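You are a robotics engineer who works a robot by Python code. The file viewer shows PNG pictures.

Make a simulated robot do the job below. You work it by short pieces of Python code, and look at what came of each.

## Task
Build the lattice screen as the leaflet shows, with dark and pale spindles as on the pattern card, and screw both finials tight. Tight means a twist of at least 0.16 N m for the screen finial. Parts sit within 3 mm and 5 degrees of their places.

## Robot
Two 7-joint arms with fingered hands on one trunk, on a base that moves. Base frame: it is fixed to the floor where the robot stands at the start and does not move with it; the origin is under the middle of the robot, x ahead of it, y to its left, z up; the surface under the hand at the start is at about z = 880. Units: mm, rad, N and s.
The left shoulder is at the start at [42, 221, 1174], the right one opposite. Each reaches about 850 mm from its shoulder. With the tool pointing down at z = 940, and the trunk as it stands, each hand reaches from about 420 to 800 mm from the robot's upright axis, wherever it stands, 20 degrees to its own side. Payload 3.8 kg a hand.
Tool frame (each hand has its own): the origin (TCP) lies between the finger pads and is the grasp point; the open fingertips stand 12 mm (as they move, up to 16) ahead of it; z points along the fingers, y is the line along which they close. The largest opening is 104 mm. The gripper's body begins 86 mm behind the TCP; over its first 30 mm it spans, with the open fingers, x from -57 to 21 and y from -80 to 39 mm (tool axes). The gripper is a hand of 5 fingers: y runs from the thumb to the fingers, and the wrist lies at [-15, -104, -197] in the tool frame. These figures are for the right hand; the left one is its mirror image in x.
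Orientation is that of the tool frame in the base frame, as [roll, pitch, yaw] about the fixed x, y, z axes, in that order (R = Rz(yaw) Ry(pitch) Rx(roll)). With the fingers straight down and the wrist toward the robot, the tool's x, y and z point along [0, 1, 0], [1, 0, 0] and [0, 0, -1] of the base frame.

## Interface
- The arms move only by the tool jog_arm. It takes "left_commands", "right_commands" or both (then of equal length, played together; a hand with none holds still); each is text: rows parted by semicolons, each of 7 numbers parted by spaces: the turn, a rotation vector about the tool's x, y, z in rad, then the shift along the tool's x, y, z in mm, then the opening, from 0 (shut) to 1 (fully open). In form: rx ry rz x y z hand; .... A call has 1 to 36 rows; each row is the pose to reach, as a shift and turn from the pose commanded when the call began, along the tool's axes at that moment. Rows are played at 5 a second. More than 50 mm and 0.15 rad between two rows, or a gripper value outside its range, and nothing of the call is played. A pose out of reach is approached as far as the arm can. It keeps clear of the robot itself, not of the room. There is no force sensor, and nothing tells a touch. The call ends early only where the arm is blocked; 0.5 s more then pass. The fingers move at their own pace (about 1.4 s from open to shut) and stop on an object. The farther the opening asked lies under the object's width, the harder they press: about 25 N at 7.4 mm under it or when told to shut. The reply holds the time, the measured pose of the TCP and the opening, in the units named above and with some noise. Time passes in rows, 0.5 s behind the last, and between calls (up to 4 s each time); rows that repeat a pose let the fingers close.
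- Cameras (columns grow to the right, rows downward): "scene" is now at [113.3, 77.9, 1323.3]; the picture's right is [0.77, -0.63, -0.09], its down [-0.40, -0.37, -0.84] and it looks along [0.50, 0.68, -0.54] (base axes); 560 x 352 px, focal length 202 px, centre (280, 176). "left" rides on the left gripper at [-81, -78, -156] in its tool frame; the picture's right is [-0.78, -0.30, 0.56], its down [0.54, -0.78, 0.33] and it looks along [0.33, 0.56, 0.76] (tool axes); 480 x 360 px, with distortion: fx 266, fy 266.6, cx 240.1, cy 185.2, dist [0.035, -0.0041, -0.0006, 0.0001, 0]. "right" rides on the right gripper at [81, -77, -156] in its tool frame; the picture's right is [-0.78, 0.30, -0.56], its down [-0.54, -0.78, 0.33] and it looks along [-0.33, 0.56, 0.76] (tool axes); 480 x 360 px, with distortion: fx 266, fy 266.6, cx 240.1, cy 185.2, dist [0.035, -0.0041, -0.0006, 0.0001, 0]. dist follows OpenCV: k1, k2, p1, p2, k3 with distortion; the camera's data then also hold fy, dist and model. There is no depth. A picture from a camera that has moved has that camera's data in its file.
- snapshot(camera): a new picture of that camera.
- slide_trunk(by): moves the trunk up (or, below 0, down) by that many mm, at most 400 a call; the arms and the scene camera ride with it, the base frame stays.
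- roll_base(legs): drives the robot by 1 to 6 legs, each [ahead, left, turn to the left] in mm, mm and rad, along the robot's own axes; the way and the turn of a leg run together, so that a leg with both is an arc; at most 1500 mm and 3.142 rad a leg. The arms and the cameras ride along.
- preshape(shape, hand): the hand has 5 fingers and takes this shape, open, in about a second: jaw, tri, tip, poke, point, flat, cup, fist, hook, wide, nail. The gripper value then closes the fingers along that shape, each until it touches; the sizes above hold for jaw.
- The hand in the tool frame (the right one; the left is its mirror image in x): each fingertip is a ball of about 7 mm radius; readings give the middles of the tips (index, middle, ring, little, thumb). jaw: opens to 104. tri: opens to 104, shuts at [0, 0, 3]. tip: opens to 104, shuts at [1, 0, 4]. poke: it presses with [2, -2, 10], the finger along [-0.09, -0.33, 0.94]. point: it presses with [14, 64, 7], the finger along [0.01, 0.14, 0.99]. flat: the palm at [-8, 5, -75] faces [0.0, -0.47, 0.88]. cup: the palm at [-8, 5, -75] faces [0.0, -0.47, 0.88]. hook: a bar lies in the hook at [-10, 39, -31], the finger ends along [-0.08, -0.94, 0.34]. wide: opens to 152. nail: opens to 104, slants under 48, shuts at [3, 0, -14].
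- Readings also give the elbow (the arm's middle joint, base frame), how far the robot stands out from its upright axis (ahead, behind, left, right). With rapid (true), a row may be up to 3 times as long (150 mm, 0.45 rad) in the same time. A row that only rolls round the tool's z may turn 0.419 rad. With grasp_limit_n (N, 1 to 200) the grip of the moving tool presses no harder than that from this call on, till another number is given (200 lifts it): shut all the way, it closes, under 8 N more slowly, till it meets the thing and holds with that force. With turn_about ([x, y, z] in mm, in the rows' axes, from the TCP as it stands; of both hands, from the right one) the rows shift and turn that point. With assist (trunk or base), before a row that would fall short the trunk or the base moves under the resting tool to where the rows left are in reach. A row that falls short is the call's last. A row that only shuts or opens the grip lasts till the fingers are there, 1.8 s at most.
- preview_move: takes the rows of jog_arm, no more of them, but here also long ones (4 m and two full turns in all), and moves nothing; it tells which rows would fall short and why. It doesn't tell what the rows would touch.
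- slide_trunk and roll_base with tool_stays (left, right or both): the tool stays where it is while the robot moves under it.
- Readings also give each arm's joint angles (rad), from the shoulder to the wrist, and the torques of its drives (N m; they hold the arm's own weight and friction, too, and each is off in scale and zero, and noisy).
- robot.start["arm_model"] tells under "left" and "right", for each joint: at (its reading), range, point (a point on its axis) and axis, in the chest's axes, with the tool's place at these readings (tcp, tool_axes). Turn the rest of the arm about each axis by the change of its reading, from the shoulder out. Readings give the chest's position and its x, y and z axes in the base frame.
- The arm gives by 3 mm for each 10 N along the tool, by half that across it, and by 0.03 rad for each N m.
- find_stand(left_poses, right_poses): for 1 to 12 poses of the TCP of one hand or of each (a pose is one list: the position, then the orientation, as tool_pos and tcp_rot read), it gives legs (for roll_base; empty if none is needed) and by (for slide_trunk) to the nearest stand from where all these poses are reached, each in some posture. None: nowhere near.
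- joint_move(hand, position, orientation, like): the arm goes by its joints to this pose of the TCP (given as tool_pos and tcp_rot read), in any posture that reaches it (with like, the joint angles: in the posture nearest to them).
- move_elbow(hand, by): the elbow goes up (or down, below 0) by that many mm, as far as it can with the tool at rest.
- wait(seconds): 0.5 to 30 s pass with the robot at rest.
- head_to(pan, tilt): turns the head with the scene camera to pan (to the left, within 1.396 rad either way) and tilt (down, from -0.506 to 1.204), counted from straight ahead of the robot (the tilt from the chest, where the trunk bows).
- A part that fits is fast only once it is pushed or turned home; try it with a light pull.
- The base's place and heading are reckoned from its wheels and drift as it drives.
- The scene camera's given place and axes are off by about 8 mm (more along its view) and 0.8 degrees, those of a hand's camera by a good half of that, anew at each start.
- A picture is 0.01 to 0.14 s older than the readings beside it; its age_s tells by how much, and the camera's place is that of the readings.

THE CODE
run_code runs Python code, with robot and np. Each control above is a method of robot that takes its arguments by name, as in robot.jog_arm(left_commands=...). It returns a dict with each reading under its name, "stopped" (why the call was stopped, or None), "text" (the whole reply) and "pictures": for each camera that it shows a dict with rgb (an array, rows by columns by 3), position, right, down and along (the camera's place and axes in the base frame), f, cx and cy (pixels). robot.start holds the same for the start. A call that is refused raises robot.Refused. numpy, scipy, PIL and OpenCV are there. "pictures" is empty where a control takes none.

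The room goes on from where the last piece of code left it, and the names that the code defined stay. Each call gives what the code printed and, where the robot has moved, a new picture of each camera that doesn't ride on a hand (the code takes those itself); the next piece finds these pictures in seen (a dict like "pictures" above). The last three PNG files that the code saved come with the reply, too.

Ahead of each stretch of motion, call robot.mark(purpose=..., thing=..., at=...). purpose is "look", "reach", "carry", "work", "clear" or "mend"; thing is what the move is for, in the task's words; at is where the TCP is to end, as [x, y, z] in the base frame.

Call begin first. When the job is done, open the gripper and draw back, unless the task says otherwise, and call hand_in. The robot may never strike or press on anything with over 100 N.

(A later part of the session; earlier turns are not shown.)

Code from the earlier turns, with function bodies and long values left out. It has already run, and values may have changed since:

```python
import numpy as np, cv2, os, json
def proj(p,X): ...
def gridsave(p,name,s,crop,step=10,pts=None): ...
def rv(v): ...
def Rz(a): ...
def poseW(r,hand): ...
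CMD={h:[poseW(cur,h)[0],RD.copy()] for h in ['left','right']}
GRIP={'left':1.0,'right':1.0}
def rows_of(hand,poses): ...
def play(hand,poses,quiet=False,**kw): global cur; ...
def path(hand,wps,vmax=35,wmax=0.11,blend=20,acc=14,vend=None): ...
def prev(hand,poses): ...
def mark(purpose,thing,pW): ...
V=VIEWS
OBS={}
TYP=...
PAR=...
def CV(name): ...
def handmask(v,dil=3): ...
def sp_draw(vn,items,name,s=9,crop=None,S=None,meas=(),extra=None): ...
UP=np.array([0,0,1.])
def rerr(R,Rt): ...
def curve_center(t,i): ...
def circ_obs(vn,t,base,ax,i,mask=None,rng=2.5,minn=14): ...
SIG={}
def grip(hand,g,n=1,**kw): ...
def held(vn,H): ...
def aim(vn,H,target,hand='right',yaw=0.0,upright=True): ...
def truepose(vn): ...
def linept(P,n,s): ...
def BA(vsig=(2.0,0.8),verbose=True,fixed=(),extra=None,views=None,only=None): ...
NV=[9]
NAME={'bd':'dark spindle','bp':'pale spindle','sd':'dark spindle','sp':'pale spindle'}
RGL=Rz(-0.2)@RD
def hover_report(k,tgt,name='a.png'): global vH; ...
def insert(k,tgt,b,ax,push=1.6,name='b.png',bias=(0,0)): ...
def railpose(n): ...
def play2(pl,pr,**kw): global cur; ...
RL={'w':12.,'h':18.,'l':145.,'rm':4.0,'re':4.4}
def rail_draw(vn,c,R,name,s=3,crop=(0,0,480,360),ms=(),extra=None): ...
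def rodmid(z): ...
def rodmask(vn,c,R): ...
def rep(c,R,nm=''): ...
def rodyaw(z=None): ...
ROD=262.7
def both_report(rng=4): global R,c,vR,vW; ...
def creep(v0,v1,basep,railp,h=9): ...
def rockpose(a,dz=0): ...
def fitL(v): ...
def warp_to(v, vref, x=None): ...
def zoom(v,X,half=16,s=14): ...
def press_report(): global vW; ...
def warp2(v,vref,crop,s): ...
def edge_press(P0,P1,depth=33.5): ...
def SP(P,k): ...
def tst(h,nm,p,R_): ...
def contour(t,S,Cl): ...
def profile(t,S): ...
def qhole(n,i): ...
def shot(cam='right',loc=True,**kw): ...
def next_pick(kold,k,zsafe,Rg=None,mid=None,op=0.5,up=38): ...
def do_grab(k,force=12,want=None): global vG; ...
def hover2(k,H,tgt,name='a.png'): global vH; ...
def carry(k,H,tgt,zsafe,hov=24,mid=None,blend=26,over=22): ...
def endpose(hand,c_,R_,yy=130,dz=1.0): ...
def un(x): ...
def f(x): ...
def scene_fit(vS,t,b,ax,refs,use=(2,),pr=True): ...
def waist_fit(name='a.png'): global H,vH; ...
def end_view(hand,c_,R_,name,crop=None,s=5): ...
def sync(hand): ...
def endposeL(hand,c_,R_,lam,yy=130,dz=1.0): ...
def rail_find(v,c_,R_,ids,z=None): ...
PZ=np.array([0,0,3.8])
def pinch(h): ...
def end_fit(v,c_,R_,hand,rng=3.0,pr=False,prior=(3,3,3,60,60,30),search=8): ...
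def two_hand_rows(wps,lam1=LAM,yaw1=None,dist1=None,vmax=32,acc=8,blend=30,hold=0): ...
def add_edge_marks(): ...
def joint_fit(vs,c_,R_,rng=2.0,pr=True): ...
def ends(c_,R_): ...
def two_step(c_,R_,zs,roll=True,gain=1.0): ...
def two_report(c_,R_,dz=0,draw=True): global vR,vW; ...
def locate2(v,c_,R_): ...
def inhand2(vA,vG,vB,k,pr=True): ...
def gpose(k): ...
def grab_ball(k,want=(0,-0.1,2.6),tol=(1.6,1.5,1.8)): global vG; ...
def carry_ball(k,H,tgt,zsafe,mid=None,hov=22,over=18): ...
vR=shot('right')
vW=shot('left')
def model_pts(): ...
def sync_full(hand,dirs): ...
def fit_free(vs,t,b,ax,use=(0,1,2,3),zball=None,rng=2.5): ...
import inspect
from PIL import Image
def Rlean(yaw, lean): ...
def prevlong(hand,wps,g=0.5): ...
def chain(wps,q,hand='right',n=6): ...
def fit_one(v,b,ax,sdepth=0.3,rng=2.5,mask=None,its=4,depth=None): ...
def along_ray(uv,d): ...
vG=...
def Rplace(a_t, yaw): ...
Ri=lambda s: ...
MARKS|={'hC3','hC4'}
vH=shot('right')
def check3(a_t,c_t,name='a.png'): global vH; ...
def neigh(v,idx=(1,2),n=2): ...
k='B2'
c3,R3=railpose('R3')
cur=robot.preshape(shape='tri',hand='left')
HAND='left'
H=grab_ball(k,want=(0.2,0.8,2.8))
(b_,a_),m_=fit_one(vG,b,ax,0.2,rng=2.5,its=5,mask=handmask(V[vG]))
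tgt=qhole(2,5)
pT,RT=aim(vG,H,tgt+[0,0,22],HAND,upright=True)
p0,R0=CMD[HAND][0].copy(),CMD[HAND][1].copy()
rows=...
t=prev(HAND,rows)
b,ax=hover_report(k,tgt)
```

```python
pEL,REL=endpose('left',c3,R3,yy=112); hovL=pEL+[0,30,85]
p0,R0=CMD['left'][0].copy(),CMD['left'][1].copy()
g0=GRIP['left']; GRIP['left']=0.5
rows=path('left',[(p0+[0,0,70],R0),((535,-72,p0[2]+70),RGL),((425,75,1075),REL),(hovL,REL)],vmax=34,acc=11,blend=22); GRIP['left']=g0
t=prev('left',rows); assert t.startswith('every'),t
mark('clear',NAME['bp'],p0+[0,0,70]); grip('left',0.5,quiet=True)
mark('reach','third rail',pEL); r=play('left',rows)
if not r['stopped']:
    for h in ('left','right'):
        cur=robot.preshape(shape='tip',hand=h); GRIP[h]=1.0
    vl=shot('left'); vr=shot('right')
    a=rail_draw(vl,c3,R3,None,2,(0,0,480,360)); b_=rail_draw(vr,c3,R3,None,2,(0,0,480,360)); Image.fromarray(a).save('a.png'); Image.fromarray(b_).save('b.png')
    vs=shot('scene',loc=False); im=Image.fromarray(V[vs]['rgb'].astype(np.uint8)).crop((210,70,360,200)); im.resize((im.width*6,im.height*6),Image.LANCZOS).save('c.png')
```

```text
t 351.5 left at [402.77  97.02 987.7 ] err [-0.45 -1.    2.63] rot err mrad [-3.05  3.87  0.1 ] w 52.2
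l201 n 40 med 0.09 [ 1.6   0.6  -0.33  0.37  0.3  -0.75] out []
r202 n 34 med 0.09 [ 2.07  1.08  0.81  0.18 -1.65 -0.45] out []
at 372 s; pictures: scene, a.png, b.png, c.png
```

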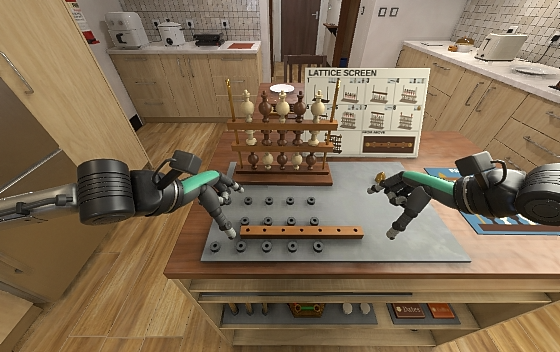

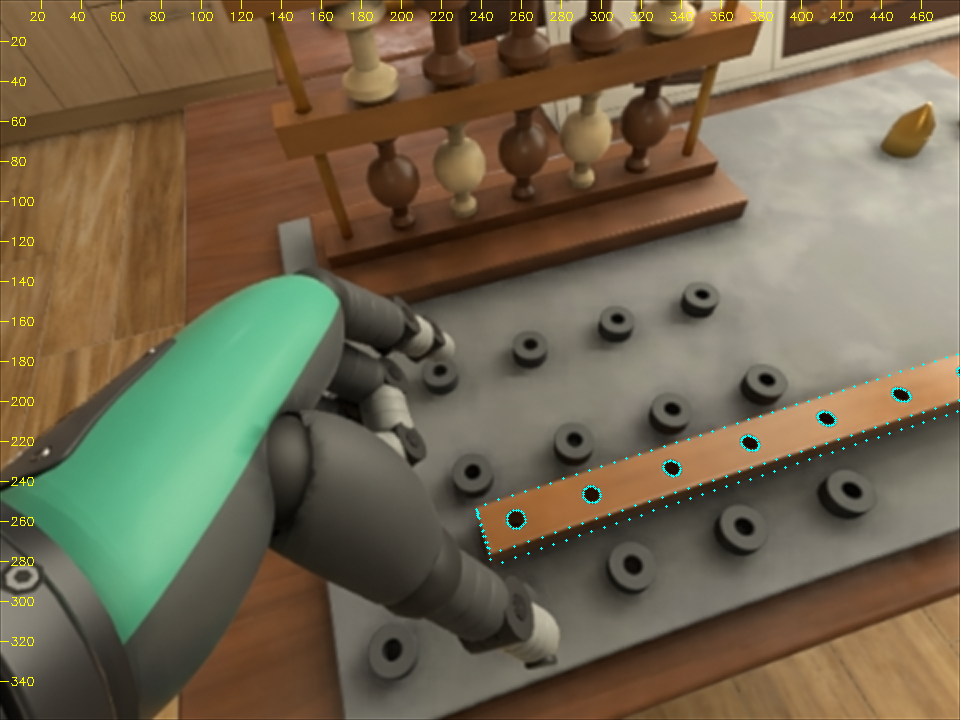

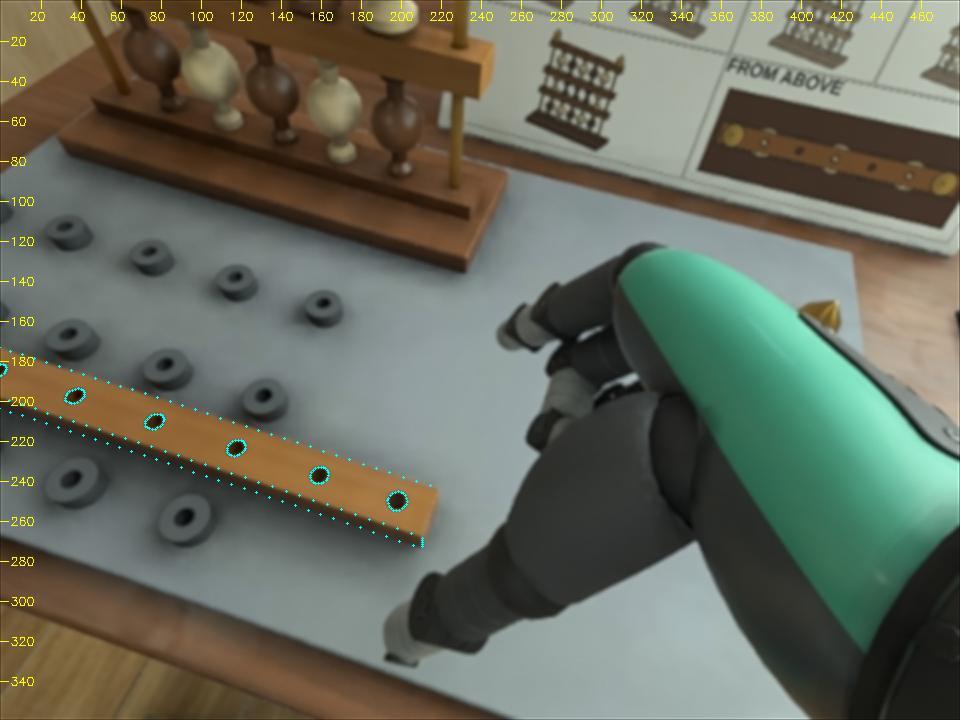

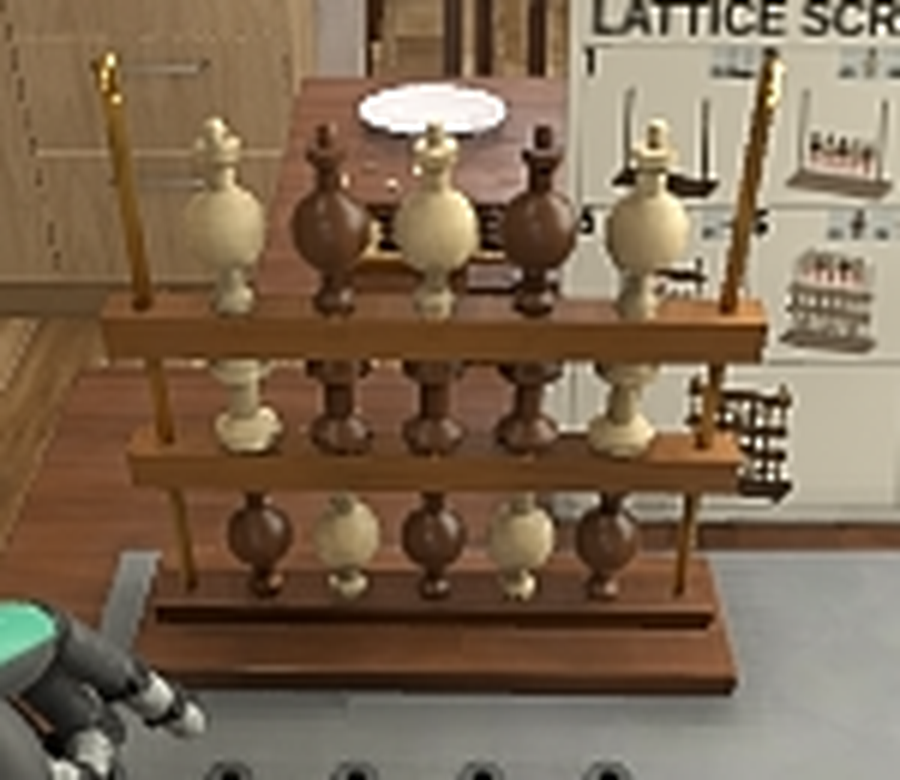

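```python
old=[PAR[k_] for k_ in ('sx','sy','syaw')]
BA(views=['r171','r176','r191','r195','l197','l199',vl,vr],only=['sx','sy','syaw','R3x','R3y','R3a'],verbose=True); print(old)
c3,R3=railpose('R3'); pEL,REL=endpose('left',c3,R3,yy=112); pE,RE=endpose('right',c3,R3,yy=130)
tl=truepose(vl)[0]-CMD['left'][0]; tr=truepose(vr)[0]-CMD['right'][0]; print(tl,tr)
gl=pEL-[0,0,0.5]; gr=pE+[-0.5,0,1.0]
rl=path('left',[(gl+[0,8,32],REL,0.42),(gl,REL,0.42)],vmax=22,acc=7,blend=15); rr=path('right',[(gr+[0,-8,32],RE,0.42),(gr,RE,0.42)],vmax=22,acc=7,blend=15)
rl=[(p_,R_,0.42) for p_,R_,g_ in rl]; rr=[(p_,R_,0.42) for p_,R_,g_ in rr]
mark('reach','third rail',pEL); r=play2(rl,rr)
v1=end_view('left',c3,R3,'a.png'); v2=end_view('right',c3,R3,'b.png')
```

```text
sx=624.10(0.07)  sy=2.26(0.14)  syaw=-5.90(0.62)  R3x=404.55(0.04)  R3y=-45.71(0.04)  R3a=11.59(0.42)
l197 n 26 med 0.07 [-0.52  0.69  1.36  0.79 -0.11 -0.7 ] out ['cB21']
l199 n 13 med 0.07 [-0.57 -1.59  0.15  0.88 -0.64 -0.58] out []
l201 n 40 med 0.07 [ 1.75 -0.1  -0.44  0.21  0.29 -0.82] out []
r171 n 19 med 0.09 [-1.24  2.01 -0.5   1.05 -0.33  0.95] out []
r176 n 18 med 0.11 [-1.22  0.58  0.02  1.6   0.43  0.47] out []
r191 n 20 med 0.09 [ 3.03 -0.67 -1.24 -1.11 -0.88  0.6 ] out []
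r195 n 13 med 0.10 [-0.36 -1.34 -0.2   0.19  0.25  1.06] out []
r202 n 34 med 0.12 [ 1.88  0.82  0.3   0.01 -1.54 -0.38] out []
[np.float64(623.8027344322521), np.float64(2.4701545408458205), np.float64(-5.794284323207382)]
[-0.83  0.1   1.24] [ 0.31 -0.69 -1.47]
t 375.2 left at [401.03  66.47 901.7 ] err [-2.2  -1.63  2.13] rot [-3.05  3.87  0.21] w 44.3
t 375.2 right at [ 406.09 -177.18  901.5 ] err [0.51 0.36 0.43] rot [ 4.99  0.56 -1.08] w 42.8
l204 n 36 med 0.09 [ 1.88  1.18  0.34 -0.52  1.27  0.24] out []
left tips on rail [[28.2, 111.2, -8.4], [-30.5, 111.9, -7.8]]
r205 n 25 med 0.13 [ 0.9   0.55  0.71 -0.7  -2.72 -0.22] out []
right tips on rail [[26.9, -130.3, -8.7], [-30.7, -130.2, -8.0]]
at 375 s; pictures: scene, a.png, b.png
```

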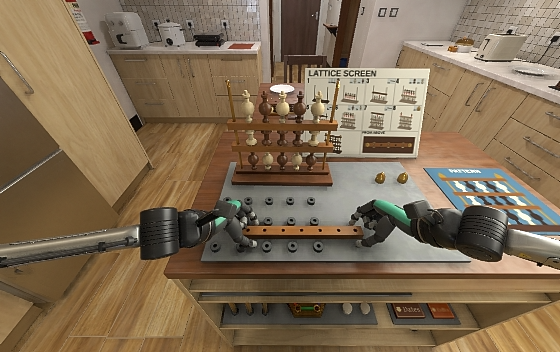

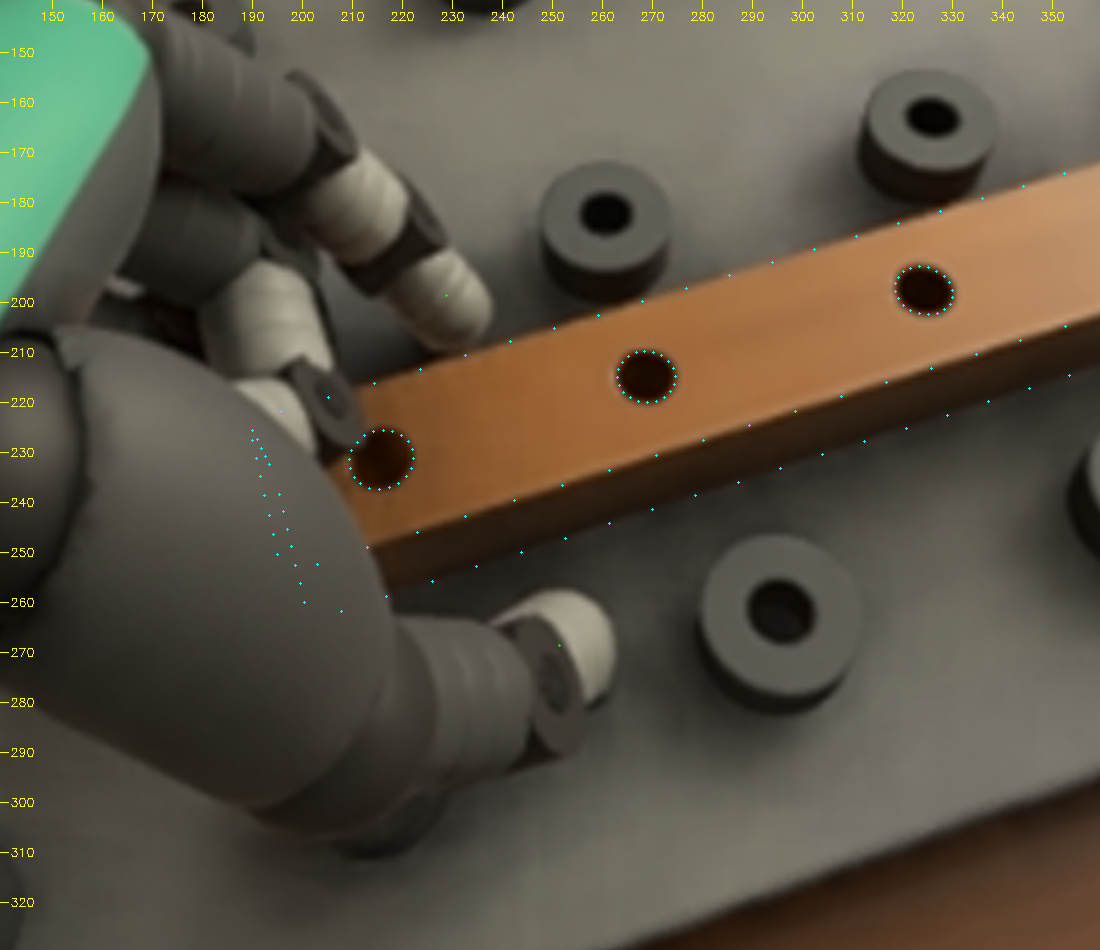

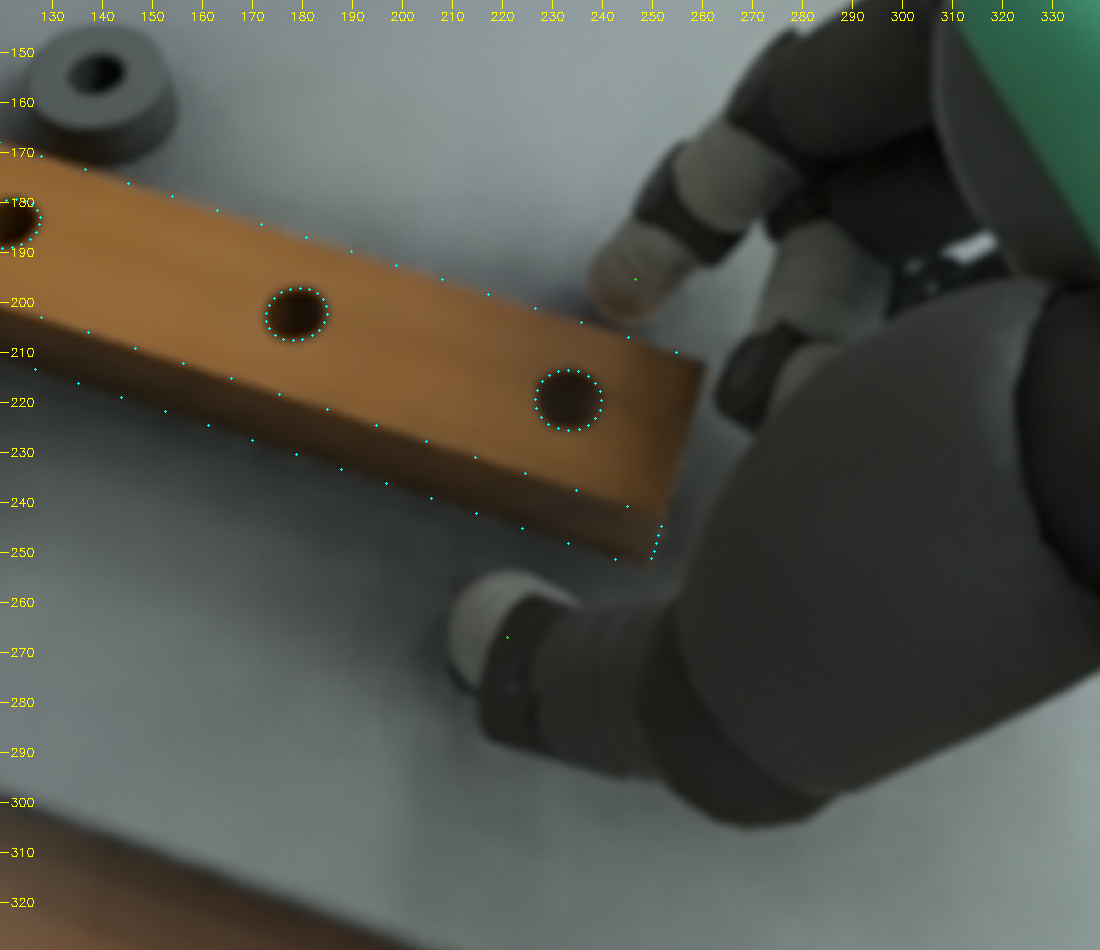

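```python
r=play2([(CMD['left'][0]+[0.5,0,-1.0],REL,0.)]*4,[(CMD['right'][0]+[0.8,0,-0.8],RE,0.)]*4,grasp_limit_n=18)
for h in ('left','right'):
    p,R=poseW(cur,h); print(h,((p+np.array(cur[h+'_fingertips'])@R.T-c3)@R3).round(1).tolist())
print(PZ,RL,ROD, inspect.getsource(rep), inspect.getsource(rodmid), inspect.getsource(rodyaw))
```

```text
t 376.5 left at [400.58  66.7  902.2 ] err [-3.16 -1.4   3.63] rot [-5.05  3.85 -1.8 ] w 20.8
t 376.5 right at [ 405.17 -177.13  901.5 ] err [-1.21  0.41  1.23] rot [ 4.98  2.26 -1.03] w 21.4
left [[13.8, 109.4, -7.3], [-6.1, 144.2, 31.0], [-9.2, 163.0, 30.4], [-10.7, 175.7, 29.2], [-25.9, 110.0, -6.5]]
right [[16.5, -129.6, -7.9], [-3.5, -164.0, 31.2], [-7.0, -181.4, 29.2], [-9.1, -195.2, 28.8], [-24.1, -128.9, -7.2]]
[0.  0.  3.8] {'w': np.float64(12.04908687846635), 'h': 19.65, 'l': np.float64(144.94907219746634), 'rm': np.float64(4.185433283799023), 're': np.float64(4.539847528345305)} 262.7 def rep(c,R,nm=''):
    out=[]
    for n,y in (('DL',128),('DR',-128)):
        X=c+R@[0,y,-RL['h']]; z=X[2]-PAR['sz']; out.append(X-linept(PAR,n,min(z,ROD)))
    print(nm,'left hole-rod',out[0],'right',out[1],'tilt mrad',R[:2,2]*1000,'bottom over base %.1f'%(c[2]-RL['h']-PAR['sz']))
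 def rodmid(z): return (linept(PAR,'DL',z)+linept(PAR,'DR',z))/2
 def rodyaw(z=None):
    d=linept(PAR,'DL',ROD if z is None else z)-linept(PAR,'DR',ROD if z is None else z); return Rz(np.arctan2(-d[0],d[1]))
at 377 s; pictures: scene
```

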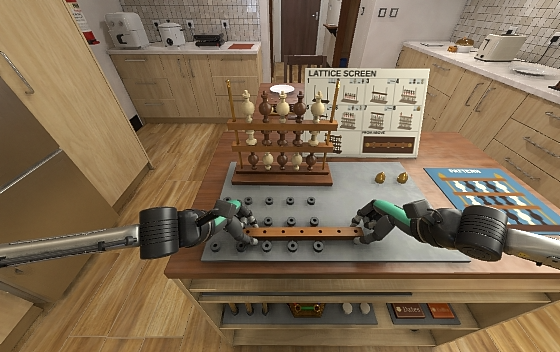

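```python
MARKS-= {'R3_%d'%i for i in range(7)}
vl=shot('left',lines=['SF','ML','MB','DL','DR']); vr=shot('right',lines=['SF','ML','MB','DL','DR'])
cg=c3+[-5,0,0]; Rg_=Rz(0.008)@R3
cl,Rl,ms=end_fit(vl,cg,Rg_,'left',search=8); cr,Rr,ms=end_fit(vr,cg,Rg_,'right',search=8)
print(cl,rerr(Rl,np.eye(3))*1000,cr,rerr(Rr,np.eye(3))*1000)
cj,Rj,ms=joint_fit([vl,vr],(cl+cr)/2,rv(rerr(Rl,Rr)/2)@Rr); print(cj,rerr(Rj,np.eye(3))*1000)
a=rail_draw(vl,cj,Rj,None,3,(180,130,480,350),ms); b_=rail_draw(vr,cj,Rj,None,3,(0,130,300,350),ms); Image.fromarray(np.concatenate([a,b_],1)).save('a.png')
for h,v in (('left',vl),('right',vr)):
    p,R=truepose(v); print(h,((p+np.array(cur[h+'_fingertips'])[[0,1,4]]@R.T-cj)@Rj).round(1).tolist(),'cmd pinch in rail',((pinch(h)-cj)@Rj).round(1),'track',p-CMD[h][0])
```

```text
l206 n 31 med 0.07 [ 1.65 -0.15  0.17  0.54 -0.1  -0.67] out ['L:MB:60']
r207 n 16 med 0.11 [ 1.44 -0.49  0.67 -0.49 -1.19  1.84] out []
[400.29 -45.88 906.16] [-0.14  6.16 22.41] [399.77 -45.55 906.45] [ 2.66  4.3  24.9 ]
joint cams [ 1.4 -0.6 -0.   0.4 -0.  -0.7  1.6  0.1  0.5 -0.3 -1.3  2. ] rail sd [0.05 0.05 0.09 1.79 5.03 0.98]
[399.95 -45.61 906.56] [ 3.01  8.46 23.66]
left [[20.3, 110.4, -8.5], [0.5, 145.5, 29.6], [-19.4, 111.4, -8.0]] cmd pinch in rail [  6.5 111.6 -11.5] track [-2.7   0.01  3.07]
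right [[19.2, -130.3, -8.6], [-1.5, -164.3, 30.4], [-21.4, -129.1, -8.3]] cmd pinch in rail [   3.4 -130.1   -9.1] track [-1.63  0.14  0.4 ]
at 377 s; pictures: a.png
```

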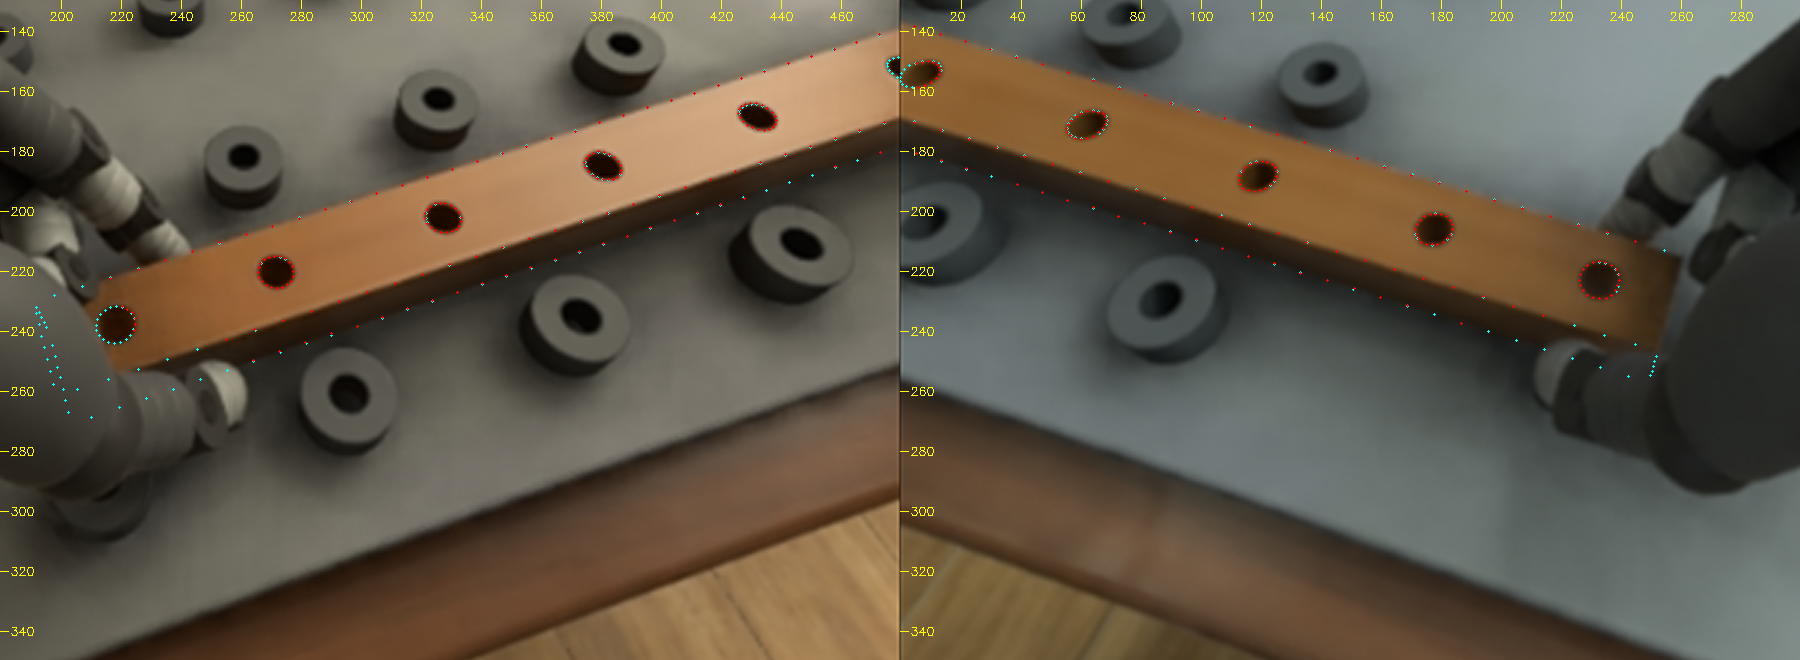

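```python
Ry_=rodyaw(); yr=rerr(Ry_,np.eye(3))[2]; print(yr,rodmid(ROD),linept(PAR,'DL',ROD),linept(PAR,'DR',ROD))
cT=rodmid(ROD)+[0,0,9+RL['h']]; mT=cT+Ry_@[3.2,-9.25,-9.3]
m0=(pinch('left')+pinch('right'))/2
rl,rr=two_hand_rows([(m0+[3,0,70],0.1),((470,-35,1130),0.55),((545,mT[1]-6,mT[2]+12),0.95),(mT+[-12,0,12],1),(mT,1)],yaw1=yr-0.009,hold=1,vmax=30,acc=7)
# keep the hands' own yaw on the rail's, not on the pinch line
t=robot.preview_move(left_commands=rows_of('left',rl),right_commands=rows_of('right',rr))['text']; print(len(rl),t[:100]); assert t.startswith('every')
for a_,b_ in zip(rl[::2],rr[::2]): print(a_[0].round(),b_[0].round())
mark('carry','third rail',rl[-1][0]-[0,0,42]); r=play2(rl,rr)
cj,Rj=two_report(cT,Ry_)
print([cur[h+'_fingertips'][i] for h in ('left','right') for i in (0,4)])
```

```text
-0.003008618727974196 [ 623.9     2.39 1178.61] [ 624.29  130.3  1178.61] [ 623.52 -125.51 1178.61]
20 every row is in reach
left fingertips at the last pose, as now bent (base frame): [[460.0, 718.0, 11
[404.  68. 899.] [ 406. -178.  900.]
[404.  68. 914.] [ 407. -178.  916.]
[407.  68. 957.] [ 410. -177.  958.]
[ 424.   73. 1014.] [ 426. -172. 1015.]
[ 446.   80. 1069.] [ 446. -165. 1070.]
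[ 468.   87. 1124.] [ 468. -158. 1125.]
[ 505.   98. 1170.] [ 504. -148. 1170.]
[ 548.  109. 1207.] [ 545. -137. 1208.]
[ 600.  115. 1213.] [ 597. -131. 1213.]
[ 626.  116. 1204.] [ 623. -130. 1204.]
t 381.1 left at [ 629.71  116.27 1201.3 ] err [1.16 0.32 0.1 ] rot [-3.91  9.06 -0.34] w 12.3
t 381.1 right at [ 625.93 -126.68 1200.4 ] err [ 0.33  3.   -0.8 ] rot [ 2.97 -3.09  1.33] w 17.0
left  left hole-rod [ 2.41 -1.24  7.08] right [ 0.17 -1.4   5.28] tilt mrad [26.76 -7.37] bottom over base 268.9
right left hole-rod [ 2.72 -0.02  8.11] right [ 1.19 -0.19  5.7 ] tilt mrad [19.7  -9.59] bottom over base 269.6
joint cams [ 1.4  0.6  1.4  0.4  1.4 -0.   0.6 -0.9  0.2 -0.5 -0.3 -0.7] rail sd [0.35 0.37 0.38 2.06 4.35 1.18]
joint left hole-rod [ 2.39 -0.42  7.92] right [ 0.62 -0.59  5.76] tilt mrad [25.8 -8.7] bottom over base 269.5
[[-1.7, 13.2, 5.0], [-2.2, -20.6, 3.7], [-0.3, 15.0, 4.2], [-0.4, -18.1, 2.8]]
at 381 s; pictures: scene, a.png
```

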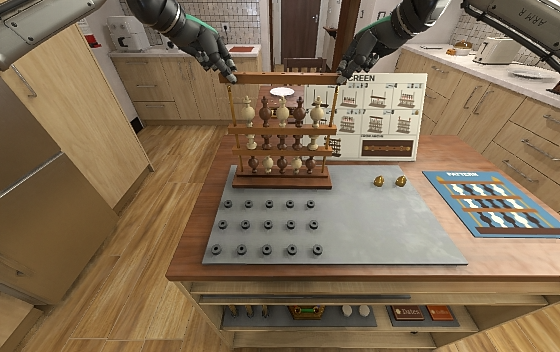

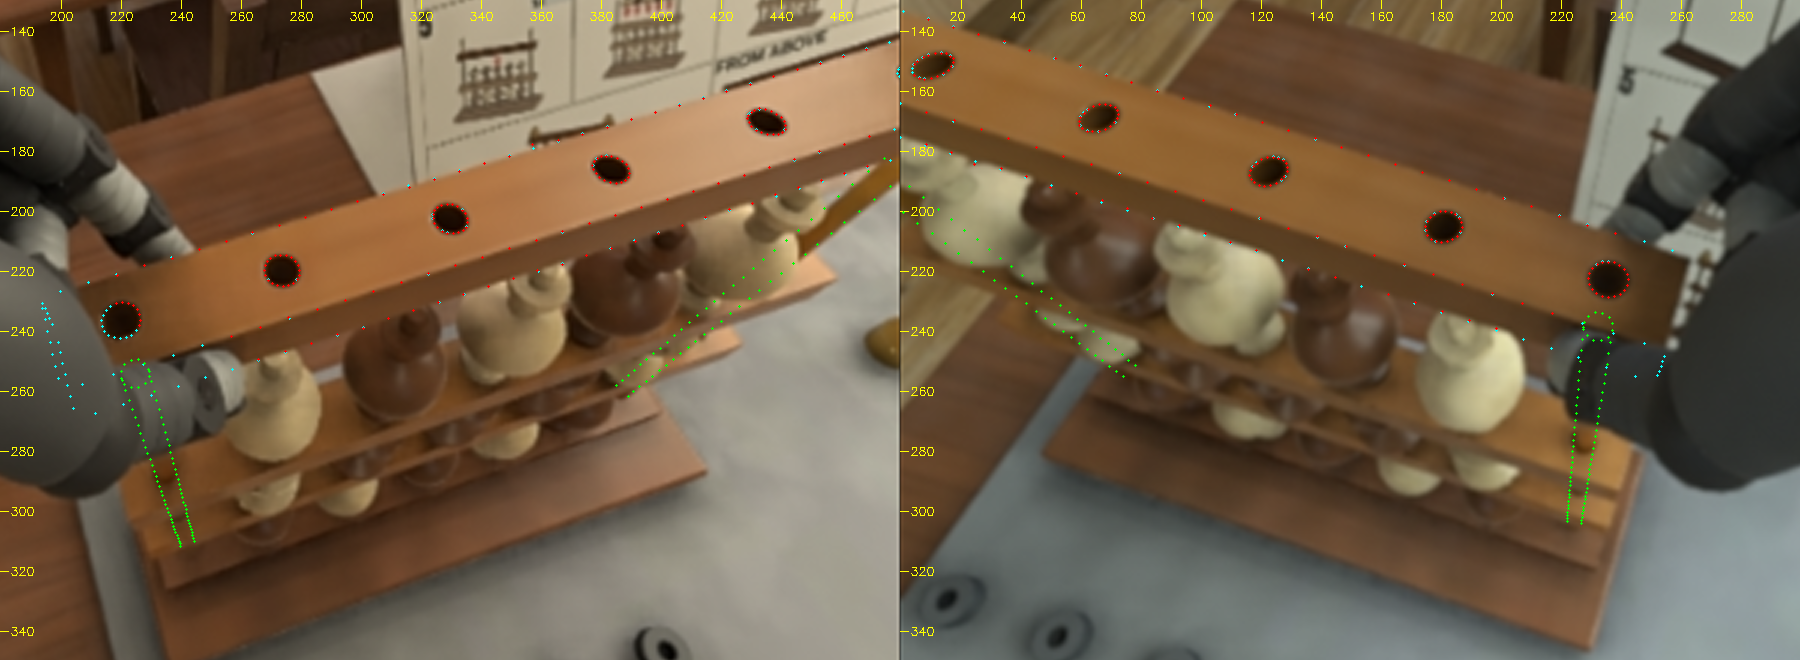

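```python
sv={k_:PAR[k_] for k_ in PAR}
vs_=['r171','r172','r176','r177','r187','r195','r196','l199','l200','l197','l201','r202']
print({v_:sum(1 for w_,k_ in OBS if w_==v_ and k_.startswith('L:DL')) for v_ in vs_},{v_:sum(1 for w_,k_ in OBS if w_==v_ and k_.startswith('L:DR')) for v_ in vs_})
BA(views=vs_,only=['sx','sy','syaw','dLx','dLy','dRx','dRy','Q2x','Q2y','Q2a'],verbose=True)
print(linept(PAR,'DL',ROD),linept(PAR,'DR',ROD),[qhole(2,i).round(1) for i in (1,5)])
def rodcrop(v,n):
    c=proj(CV(v),linept(PAR,n,ROD-6)).astype(int)
    P_=np.array([linept(PAR,n,z)+3.8*np.array([np.cos(t_),np.sin(t_),0]) for z in (ROD,ROD-13) for t_ in np.arange(0,6.28,0.4)])
    return gridsave(V[v]['rgb'].astype(np.uint8),None,8,(max(0,c[0]-28),max(0,c[1]-28),max(0,c[0]-28)+56,max(0,c[1]-28)+56),10,proj(CV(v),P_))
Image.fromarray(np.concatenate([np.concatenate([rodcrop(v_,'DL') for v_ in ('r171','r172','r177')],1),np.concatenate([rodcrop(v_,'DR') for v_ in ('l199','l200','r187')],1)],0)).save('b.png')
```

```text
{'r171': 2, 'r172': 2, 'r176': 3, 'r177': 4, 'r187': 4, 'r195': 0, 'r196': 0, 'l199': 0, 'l200': 0, 'l197': 1, 'l201': 3, 'r202': 3} {'r171': 0, 'r172': 0, 'r176': 0, 'r177': 0, 'r187': 0, 'r195': 0, 'r196': 0, 'l199': 3, 'l200': 3, 'l197': 0, 'l201': 1, 'r202': 0}
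sx=624.09(0.06)  sy=2.26(0.20)  syaw=-5.05(0.50)  dLx=-0.09(2.17)  dLy=-0.73(1.24)  dRx=-0.34(3.75)  dRy=0.40(1.92)  Q2x=-0.58(0.20)  Q2y=0.38(0.28)  Q2a=-2.34(2.51)
l197 n 26 med 0.06 [-0.55  0.68  1.34  0.79 -0.1  -0.7 ] out ['cB21']
l199 n 13 med 0.05 [-0.96 -1.63  0.29  0.88 -0.46 -0.6 ] out []
l200 n 14 med 0.04 [-0.49  1.92  1.29 -0.83  0.24 -0.51] out []
l201 n 40 med 0.07 [ 1.66 -0.07 -0.44  0.22  0.31 -0.83] out []
r171 n 19 med 0.05 [-1.2   0.46 -0.38  0.42 -0.35  0.47] out []
r172 n 18 med 0.03 [-0.35 -2.32 -1.14  0.73 -0.2  -0.57] out []
r176 n 18 med 0.05 [-0.03 -1.04  0.26  0.97 -0.04 -0.  ] out []
r177 n 18 med 0.05 [-0.63 -0.47 -1.6  -0.01 -0.21 -0.43] out []
r187 n 9 med 0.04 [-0.57  1.79 -1.12 -0.51 -0.49 -0.27] out []
r195 n 13 med 0.07 [-0.3  -1.22  0.16  0.22  0.23  1.04] out []
r196 n 13 med 0.03 [-0.74 -0.96 -0.32  0.23 -0.16  0.45] out []
r202 n 34 med 0.12 [ 1.81  0.86  0.34  0.03 -1.53 -0.36] out []
[ 624.69  130.15 1178.61] [ 623.31 -125.39 1178.61] [array([ 624.2,   90.6, 1076.1]), array([ 622.9,  -85.3, 1076.1])]
at 381 s; pictures: b.png
```

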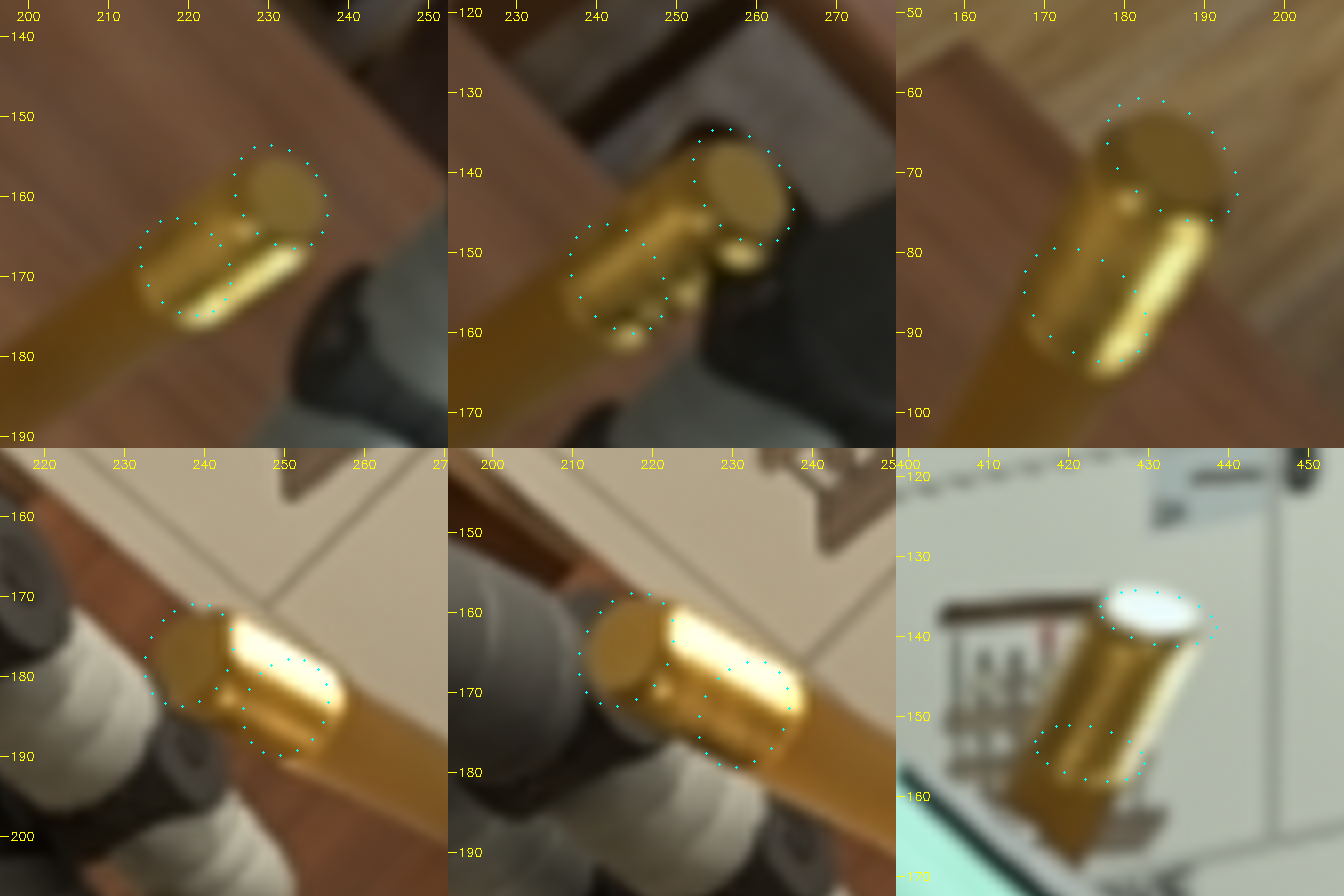

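```python
cj,Rj=two_report(cj,Rj,draw=False)
E=ends(cj,Rj); dz=ROD+2.5-(E['left'][2]+E['right'][2])/2
two_step(cj,Rj,[ROD+4.5,ROD+2.5])
cg=rodmid(ROD)+[0,0,2.5+RL['h']]
cj,Rj=two_report(cg,rodyaw())
```

```text
left  left hole-rod [ 1.99 -1.06  7.06] right [ 0.42 -1.5   5.27] tilt mrad [27.07 -7.28] bottom over base 268.9
right left hole-rod [2.29 0.22 8.03] right [ 1.44 -0.22  5.58] tilt mrad [19.75 -9.76] bottom over base 269.5
joint cams [ 1.3  0.7  1.6  0.4  1.5 -0.1  0.6 -1.   0.4 -0.5 -0.2 -0.7] rail sd [0.35 0.37 0.38 2.06 4.36 1.18]
joint left hole-rod [ 1.97 -0.22  7.88] right [ 0.86 -0.66  5.72] tilt mrad [25.85 -8.66] bottom over base 269.5
t 382.0 left at [ 626.99  116.2  1194.6 ] err [ 0.75 -0.2  -1.22] rot [-4.33  7.53  0.48] w 12.7
t 382.0 right at [ 625.86 -128.43 1196.5 ] err [ 1.47  0.81 -1.48] rot [2.89 1.48 2.27] w 18.4
left  left hole-rod [ 0.31 -0.63  0.  ] right [-1.32 -1.03  3.65] tilt mrad [11.16 15.97] bottom over base 264.3
right left hole-rod [0.09 1.98 0.  ] right [-0.45  1.55  2.87] tilt mrad [ 2.35 11.61] bottom over base 264.1
joint cams [ 1.2 -0.2  1.7  0.1  1.5  0.3 -1.3 -0.3 -3.  -0.2 -0.8 -0.4] rail sd [0.35 0.48 0.55 2.16 4.27 1.28]
joint left hole-rod [0.05 1.34 0.1 ] right [-0.97  0.92  3.49] tilt mrad [10.12 13.17] bottom over base 264.5
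at 382 s; pictures: scene, a.png
```

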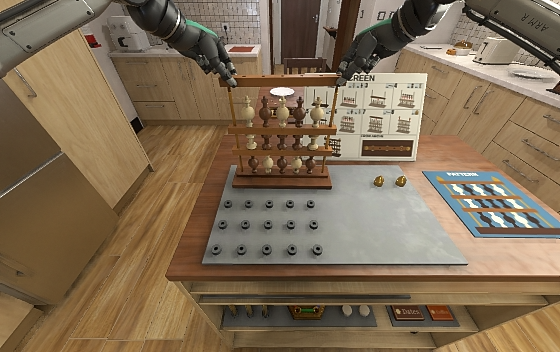

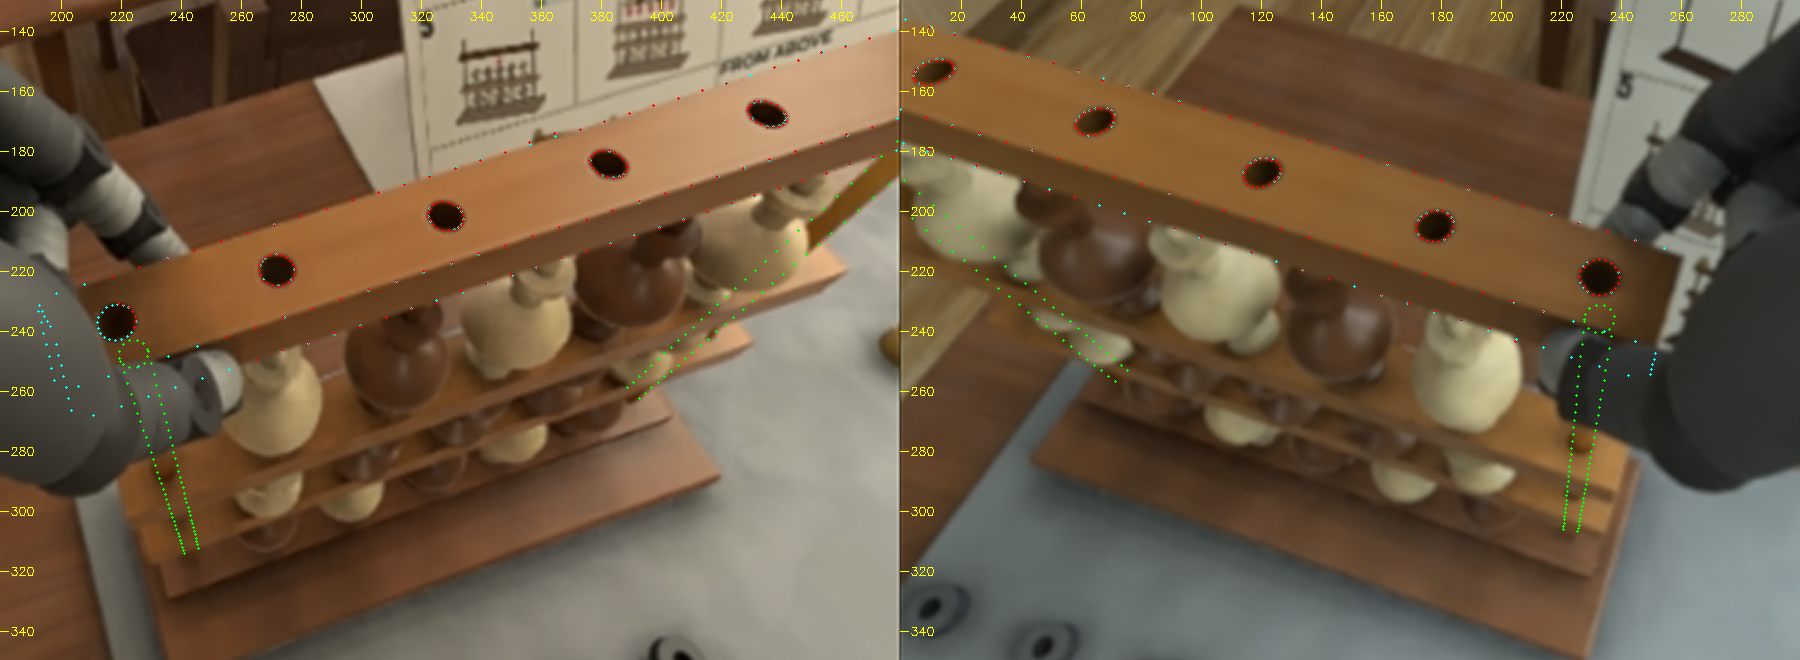

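```python
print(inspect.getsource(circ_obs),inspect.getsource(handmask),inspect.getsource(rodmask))
SP5=SP
def SP(P,k):
    if k[0]=='T': return SP5(P,'Q2_'+k[1])+[0,0,curve_center('b',0)]
    return SP5(P,k)
def add_balls(v,rng=2.5,pr=False):
    mk=handmask(V[v])
    for i in range(1,6):
        X=SP(PAR,'T%d'%i); c=proj(CV(v),X)
        if not (25<c[0]<455 and 25<c[1]<335): continue
        o=circ_obs(v,'b',qhole(2,i),UP,0,mk,rng)
        if pr: print(v,i,None if o is None else ((o[0]-c).round(2),round(o[1],2),round(o[2],2)))
        if o is not None and o[2]<0.5: OBS[(v,'T%d'%i)]=o[0]; SIG[(v,'T%d'%i)]=np.hypot(0.45,o[2])
for v in (vW,vR):
    print(v,[k_ for w_,k_ in OBS if w_==v]); add_balls(v,pr=True)
sp_draw(vW,[('b',qhole(2,i),UP) for i in range(1,6)],'b.png',4,crop=(200,150,480,330)); sp_draw(vR,[('b',qhole(2,i),UP) for i in range(1,6)],'c.png',4,crop=(0,150,280,330))
```

```text
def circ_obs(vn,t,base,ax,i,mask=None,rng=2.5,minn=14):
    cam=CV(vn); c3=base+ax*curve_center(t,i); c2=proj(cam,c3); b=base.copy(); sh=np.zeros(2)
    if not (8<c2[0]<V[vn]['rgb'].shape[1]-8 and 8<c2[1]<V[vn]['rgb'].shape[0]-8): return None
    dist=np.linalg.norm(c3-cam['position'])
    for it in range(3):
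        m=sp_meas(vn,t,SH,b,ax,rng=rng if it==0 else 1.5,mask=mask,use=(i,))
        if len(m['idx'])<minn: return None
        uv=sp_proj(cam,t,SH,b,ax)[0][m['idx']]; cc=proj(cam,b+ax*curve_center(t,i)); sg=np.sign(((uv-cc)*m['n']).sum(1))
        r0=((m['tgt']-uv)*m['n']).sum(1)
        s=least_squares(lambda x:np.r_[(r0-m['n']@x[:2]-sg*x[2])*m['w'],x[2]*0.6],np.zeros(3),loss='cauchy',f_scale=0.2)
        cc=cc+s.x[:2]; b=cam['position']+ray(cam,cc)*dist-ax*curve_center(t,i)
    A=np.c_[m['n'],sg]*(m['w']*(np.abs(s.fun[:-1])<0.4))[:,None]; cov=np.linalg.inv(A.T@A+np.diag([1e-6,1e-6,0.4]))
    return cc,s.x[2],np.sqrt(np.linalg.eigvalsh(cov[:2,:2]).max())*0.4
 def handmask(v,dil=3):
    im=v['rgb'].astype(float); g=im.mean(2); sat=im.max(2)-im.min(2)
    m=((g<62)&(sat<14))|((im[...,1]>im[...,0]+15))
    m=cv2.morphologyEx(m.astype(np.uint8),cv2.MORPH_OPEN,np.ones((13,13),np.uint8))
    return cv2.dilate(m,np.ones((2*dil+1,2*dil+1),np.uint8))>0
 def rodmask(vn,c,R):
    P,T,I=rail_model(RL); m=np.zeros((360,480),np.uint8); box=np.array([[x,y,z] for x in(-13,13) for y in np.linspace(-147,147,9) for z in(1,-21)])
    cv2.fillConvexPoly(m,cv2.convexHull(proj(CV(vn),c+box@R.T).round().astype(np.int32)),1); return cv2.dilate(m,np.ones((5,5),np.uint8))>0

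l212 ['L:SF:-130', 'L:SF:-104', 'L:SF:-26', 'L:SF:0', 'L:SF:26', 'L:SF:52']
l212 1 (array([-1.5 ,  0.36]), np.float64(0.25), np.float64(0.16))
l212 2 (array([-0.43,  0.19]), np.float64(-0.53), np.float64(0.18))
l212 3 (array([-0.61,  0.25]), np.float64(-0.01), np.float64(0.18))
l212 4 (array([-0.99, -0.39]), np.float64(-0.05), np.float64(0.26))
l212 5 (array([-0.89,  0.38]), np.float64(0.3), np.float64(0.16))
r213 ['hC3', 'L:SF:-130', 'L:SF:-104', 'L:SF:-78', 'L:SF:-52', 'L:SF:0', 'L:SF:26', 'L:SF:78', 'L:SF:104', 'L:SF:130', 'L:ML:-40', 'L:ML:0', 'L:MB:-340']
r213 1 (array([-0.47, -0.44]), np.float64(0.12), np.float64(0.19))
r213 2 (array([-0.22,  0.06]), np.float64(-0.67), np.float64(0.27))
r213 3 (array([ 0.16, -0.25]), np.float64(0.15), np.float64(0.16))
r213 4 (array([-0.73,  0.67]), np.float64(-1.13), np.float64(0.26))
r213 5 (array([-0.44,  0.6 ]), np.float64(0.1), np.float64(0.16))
at 382 s; pictures: b.png, c.png
```

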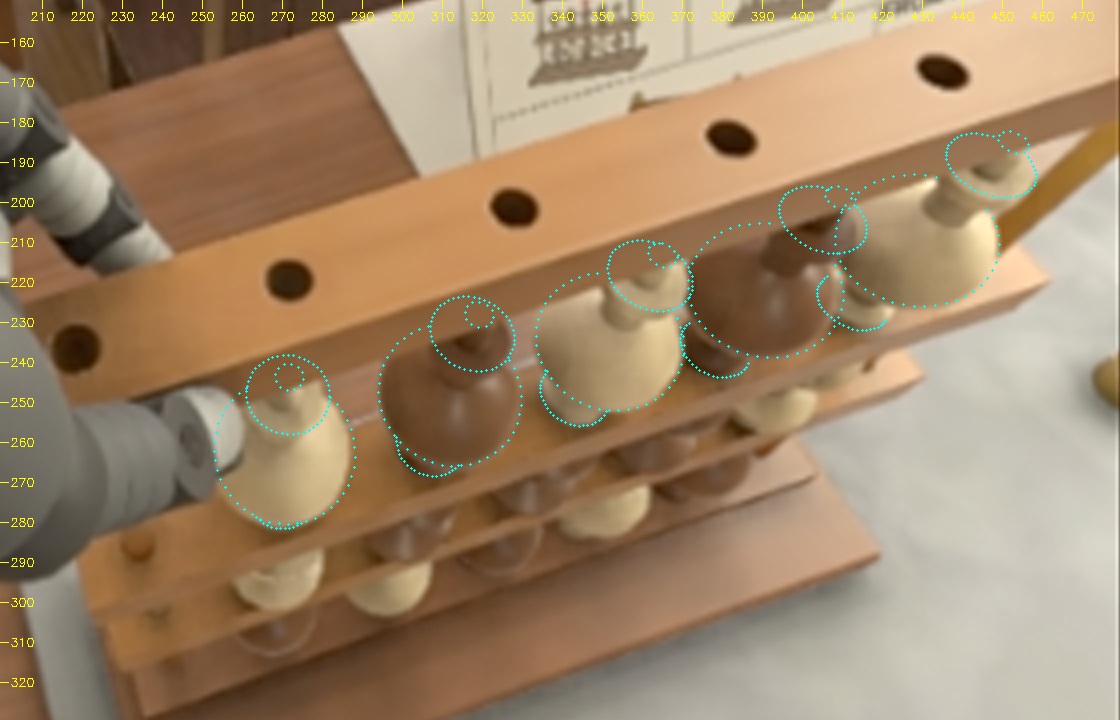

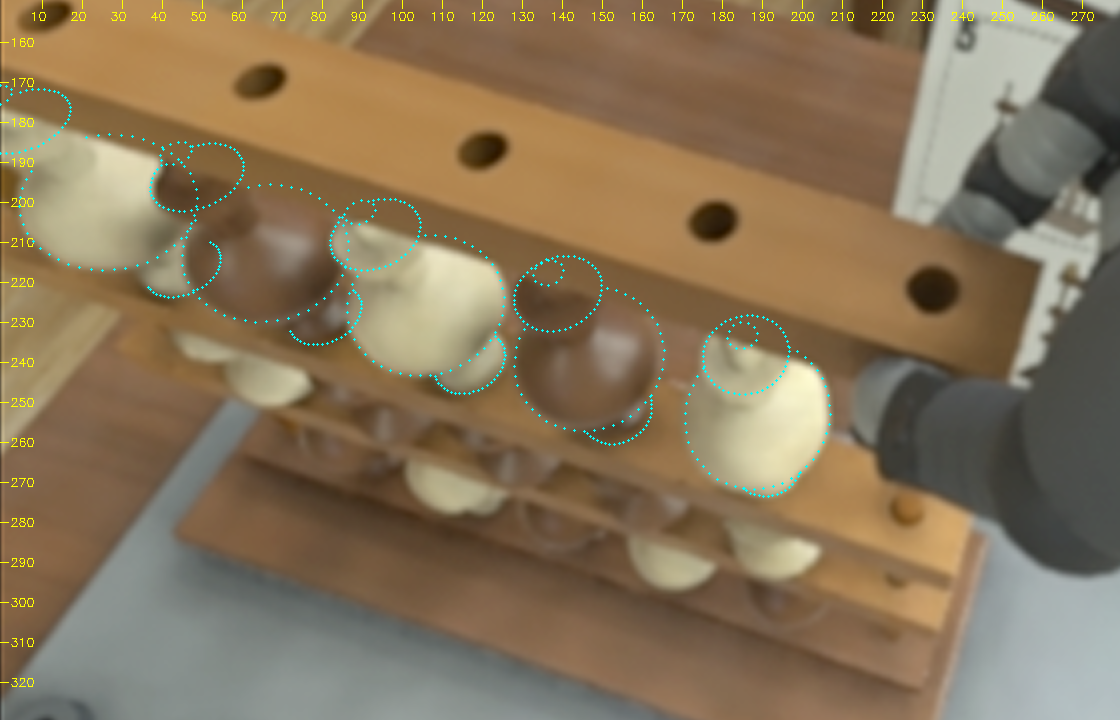

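```python
locate2_0=locate2
def locate2(v,c_,R_):
    locate2_0(v,c_,R_); add_balls(v); BA(views=[v],only=[],verbose=False); add_balls(v,1.5); BA(views=[v],only=[],verbose=False)
cj,Rj=two_report(cj,Rj,draw=False); print(ends(cj,Rj))
for h in ('left','right'):
    v=vW if h=='left' else vR; p,R=truepose(v); print(h,((p+np.array(cur[h+'_fingertips'])[[0,4]]@R.T-cj)@Rj).round(1).tolist(),'track',p-CMD[h][0])
```

```text
left  left hole-rod [0.35 0.07 0.  ] right [-1.21 -0.34  3.17] tilt mrad [11.27 15.11] bottom over base 263.9
right left hole-rod [0.13 1.65 0.  ] right [-0.43  1.21  2.71] tilt mrad [ 3.6  11.16] bottom over base 264.0
joint cams [ 0.  -0.7  1.  -0.   1.2  0.4 -0.5 -0.7 -3.  -0.4 -1.4 -0.4] rail sd [0.2  0.2  0.3  2.02 4.2  1.19]
joint left hole-rod [-0.08  0.84  0.28] right [-1.25  0.42  3.85] tilt mrad [10.6  13.83] bottom over base 264.8
{'left': array([ -0.08,   0.84, 262.98]), 'right': array([ -1.25,   0.42, 266.55])}
left [[16.8, 111.8, -7.9], [-16.5, 111.2, -8.0]] track [ 1.68  0.93 -1.89]
right [[15.7, -129.8, -8.2], [-18.2, -128.5, -8.2]] track [-0.71  0.53 -1.88]
at 382 s; pictures: none, as the robot has not moved
```

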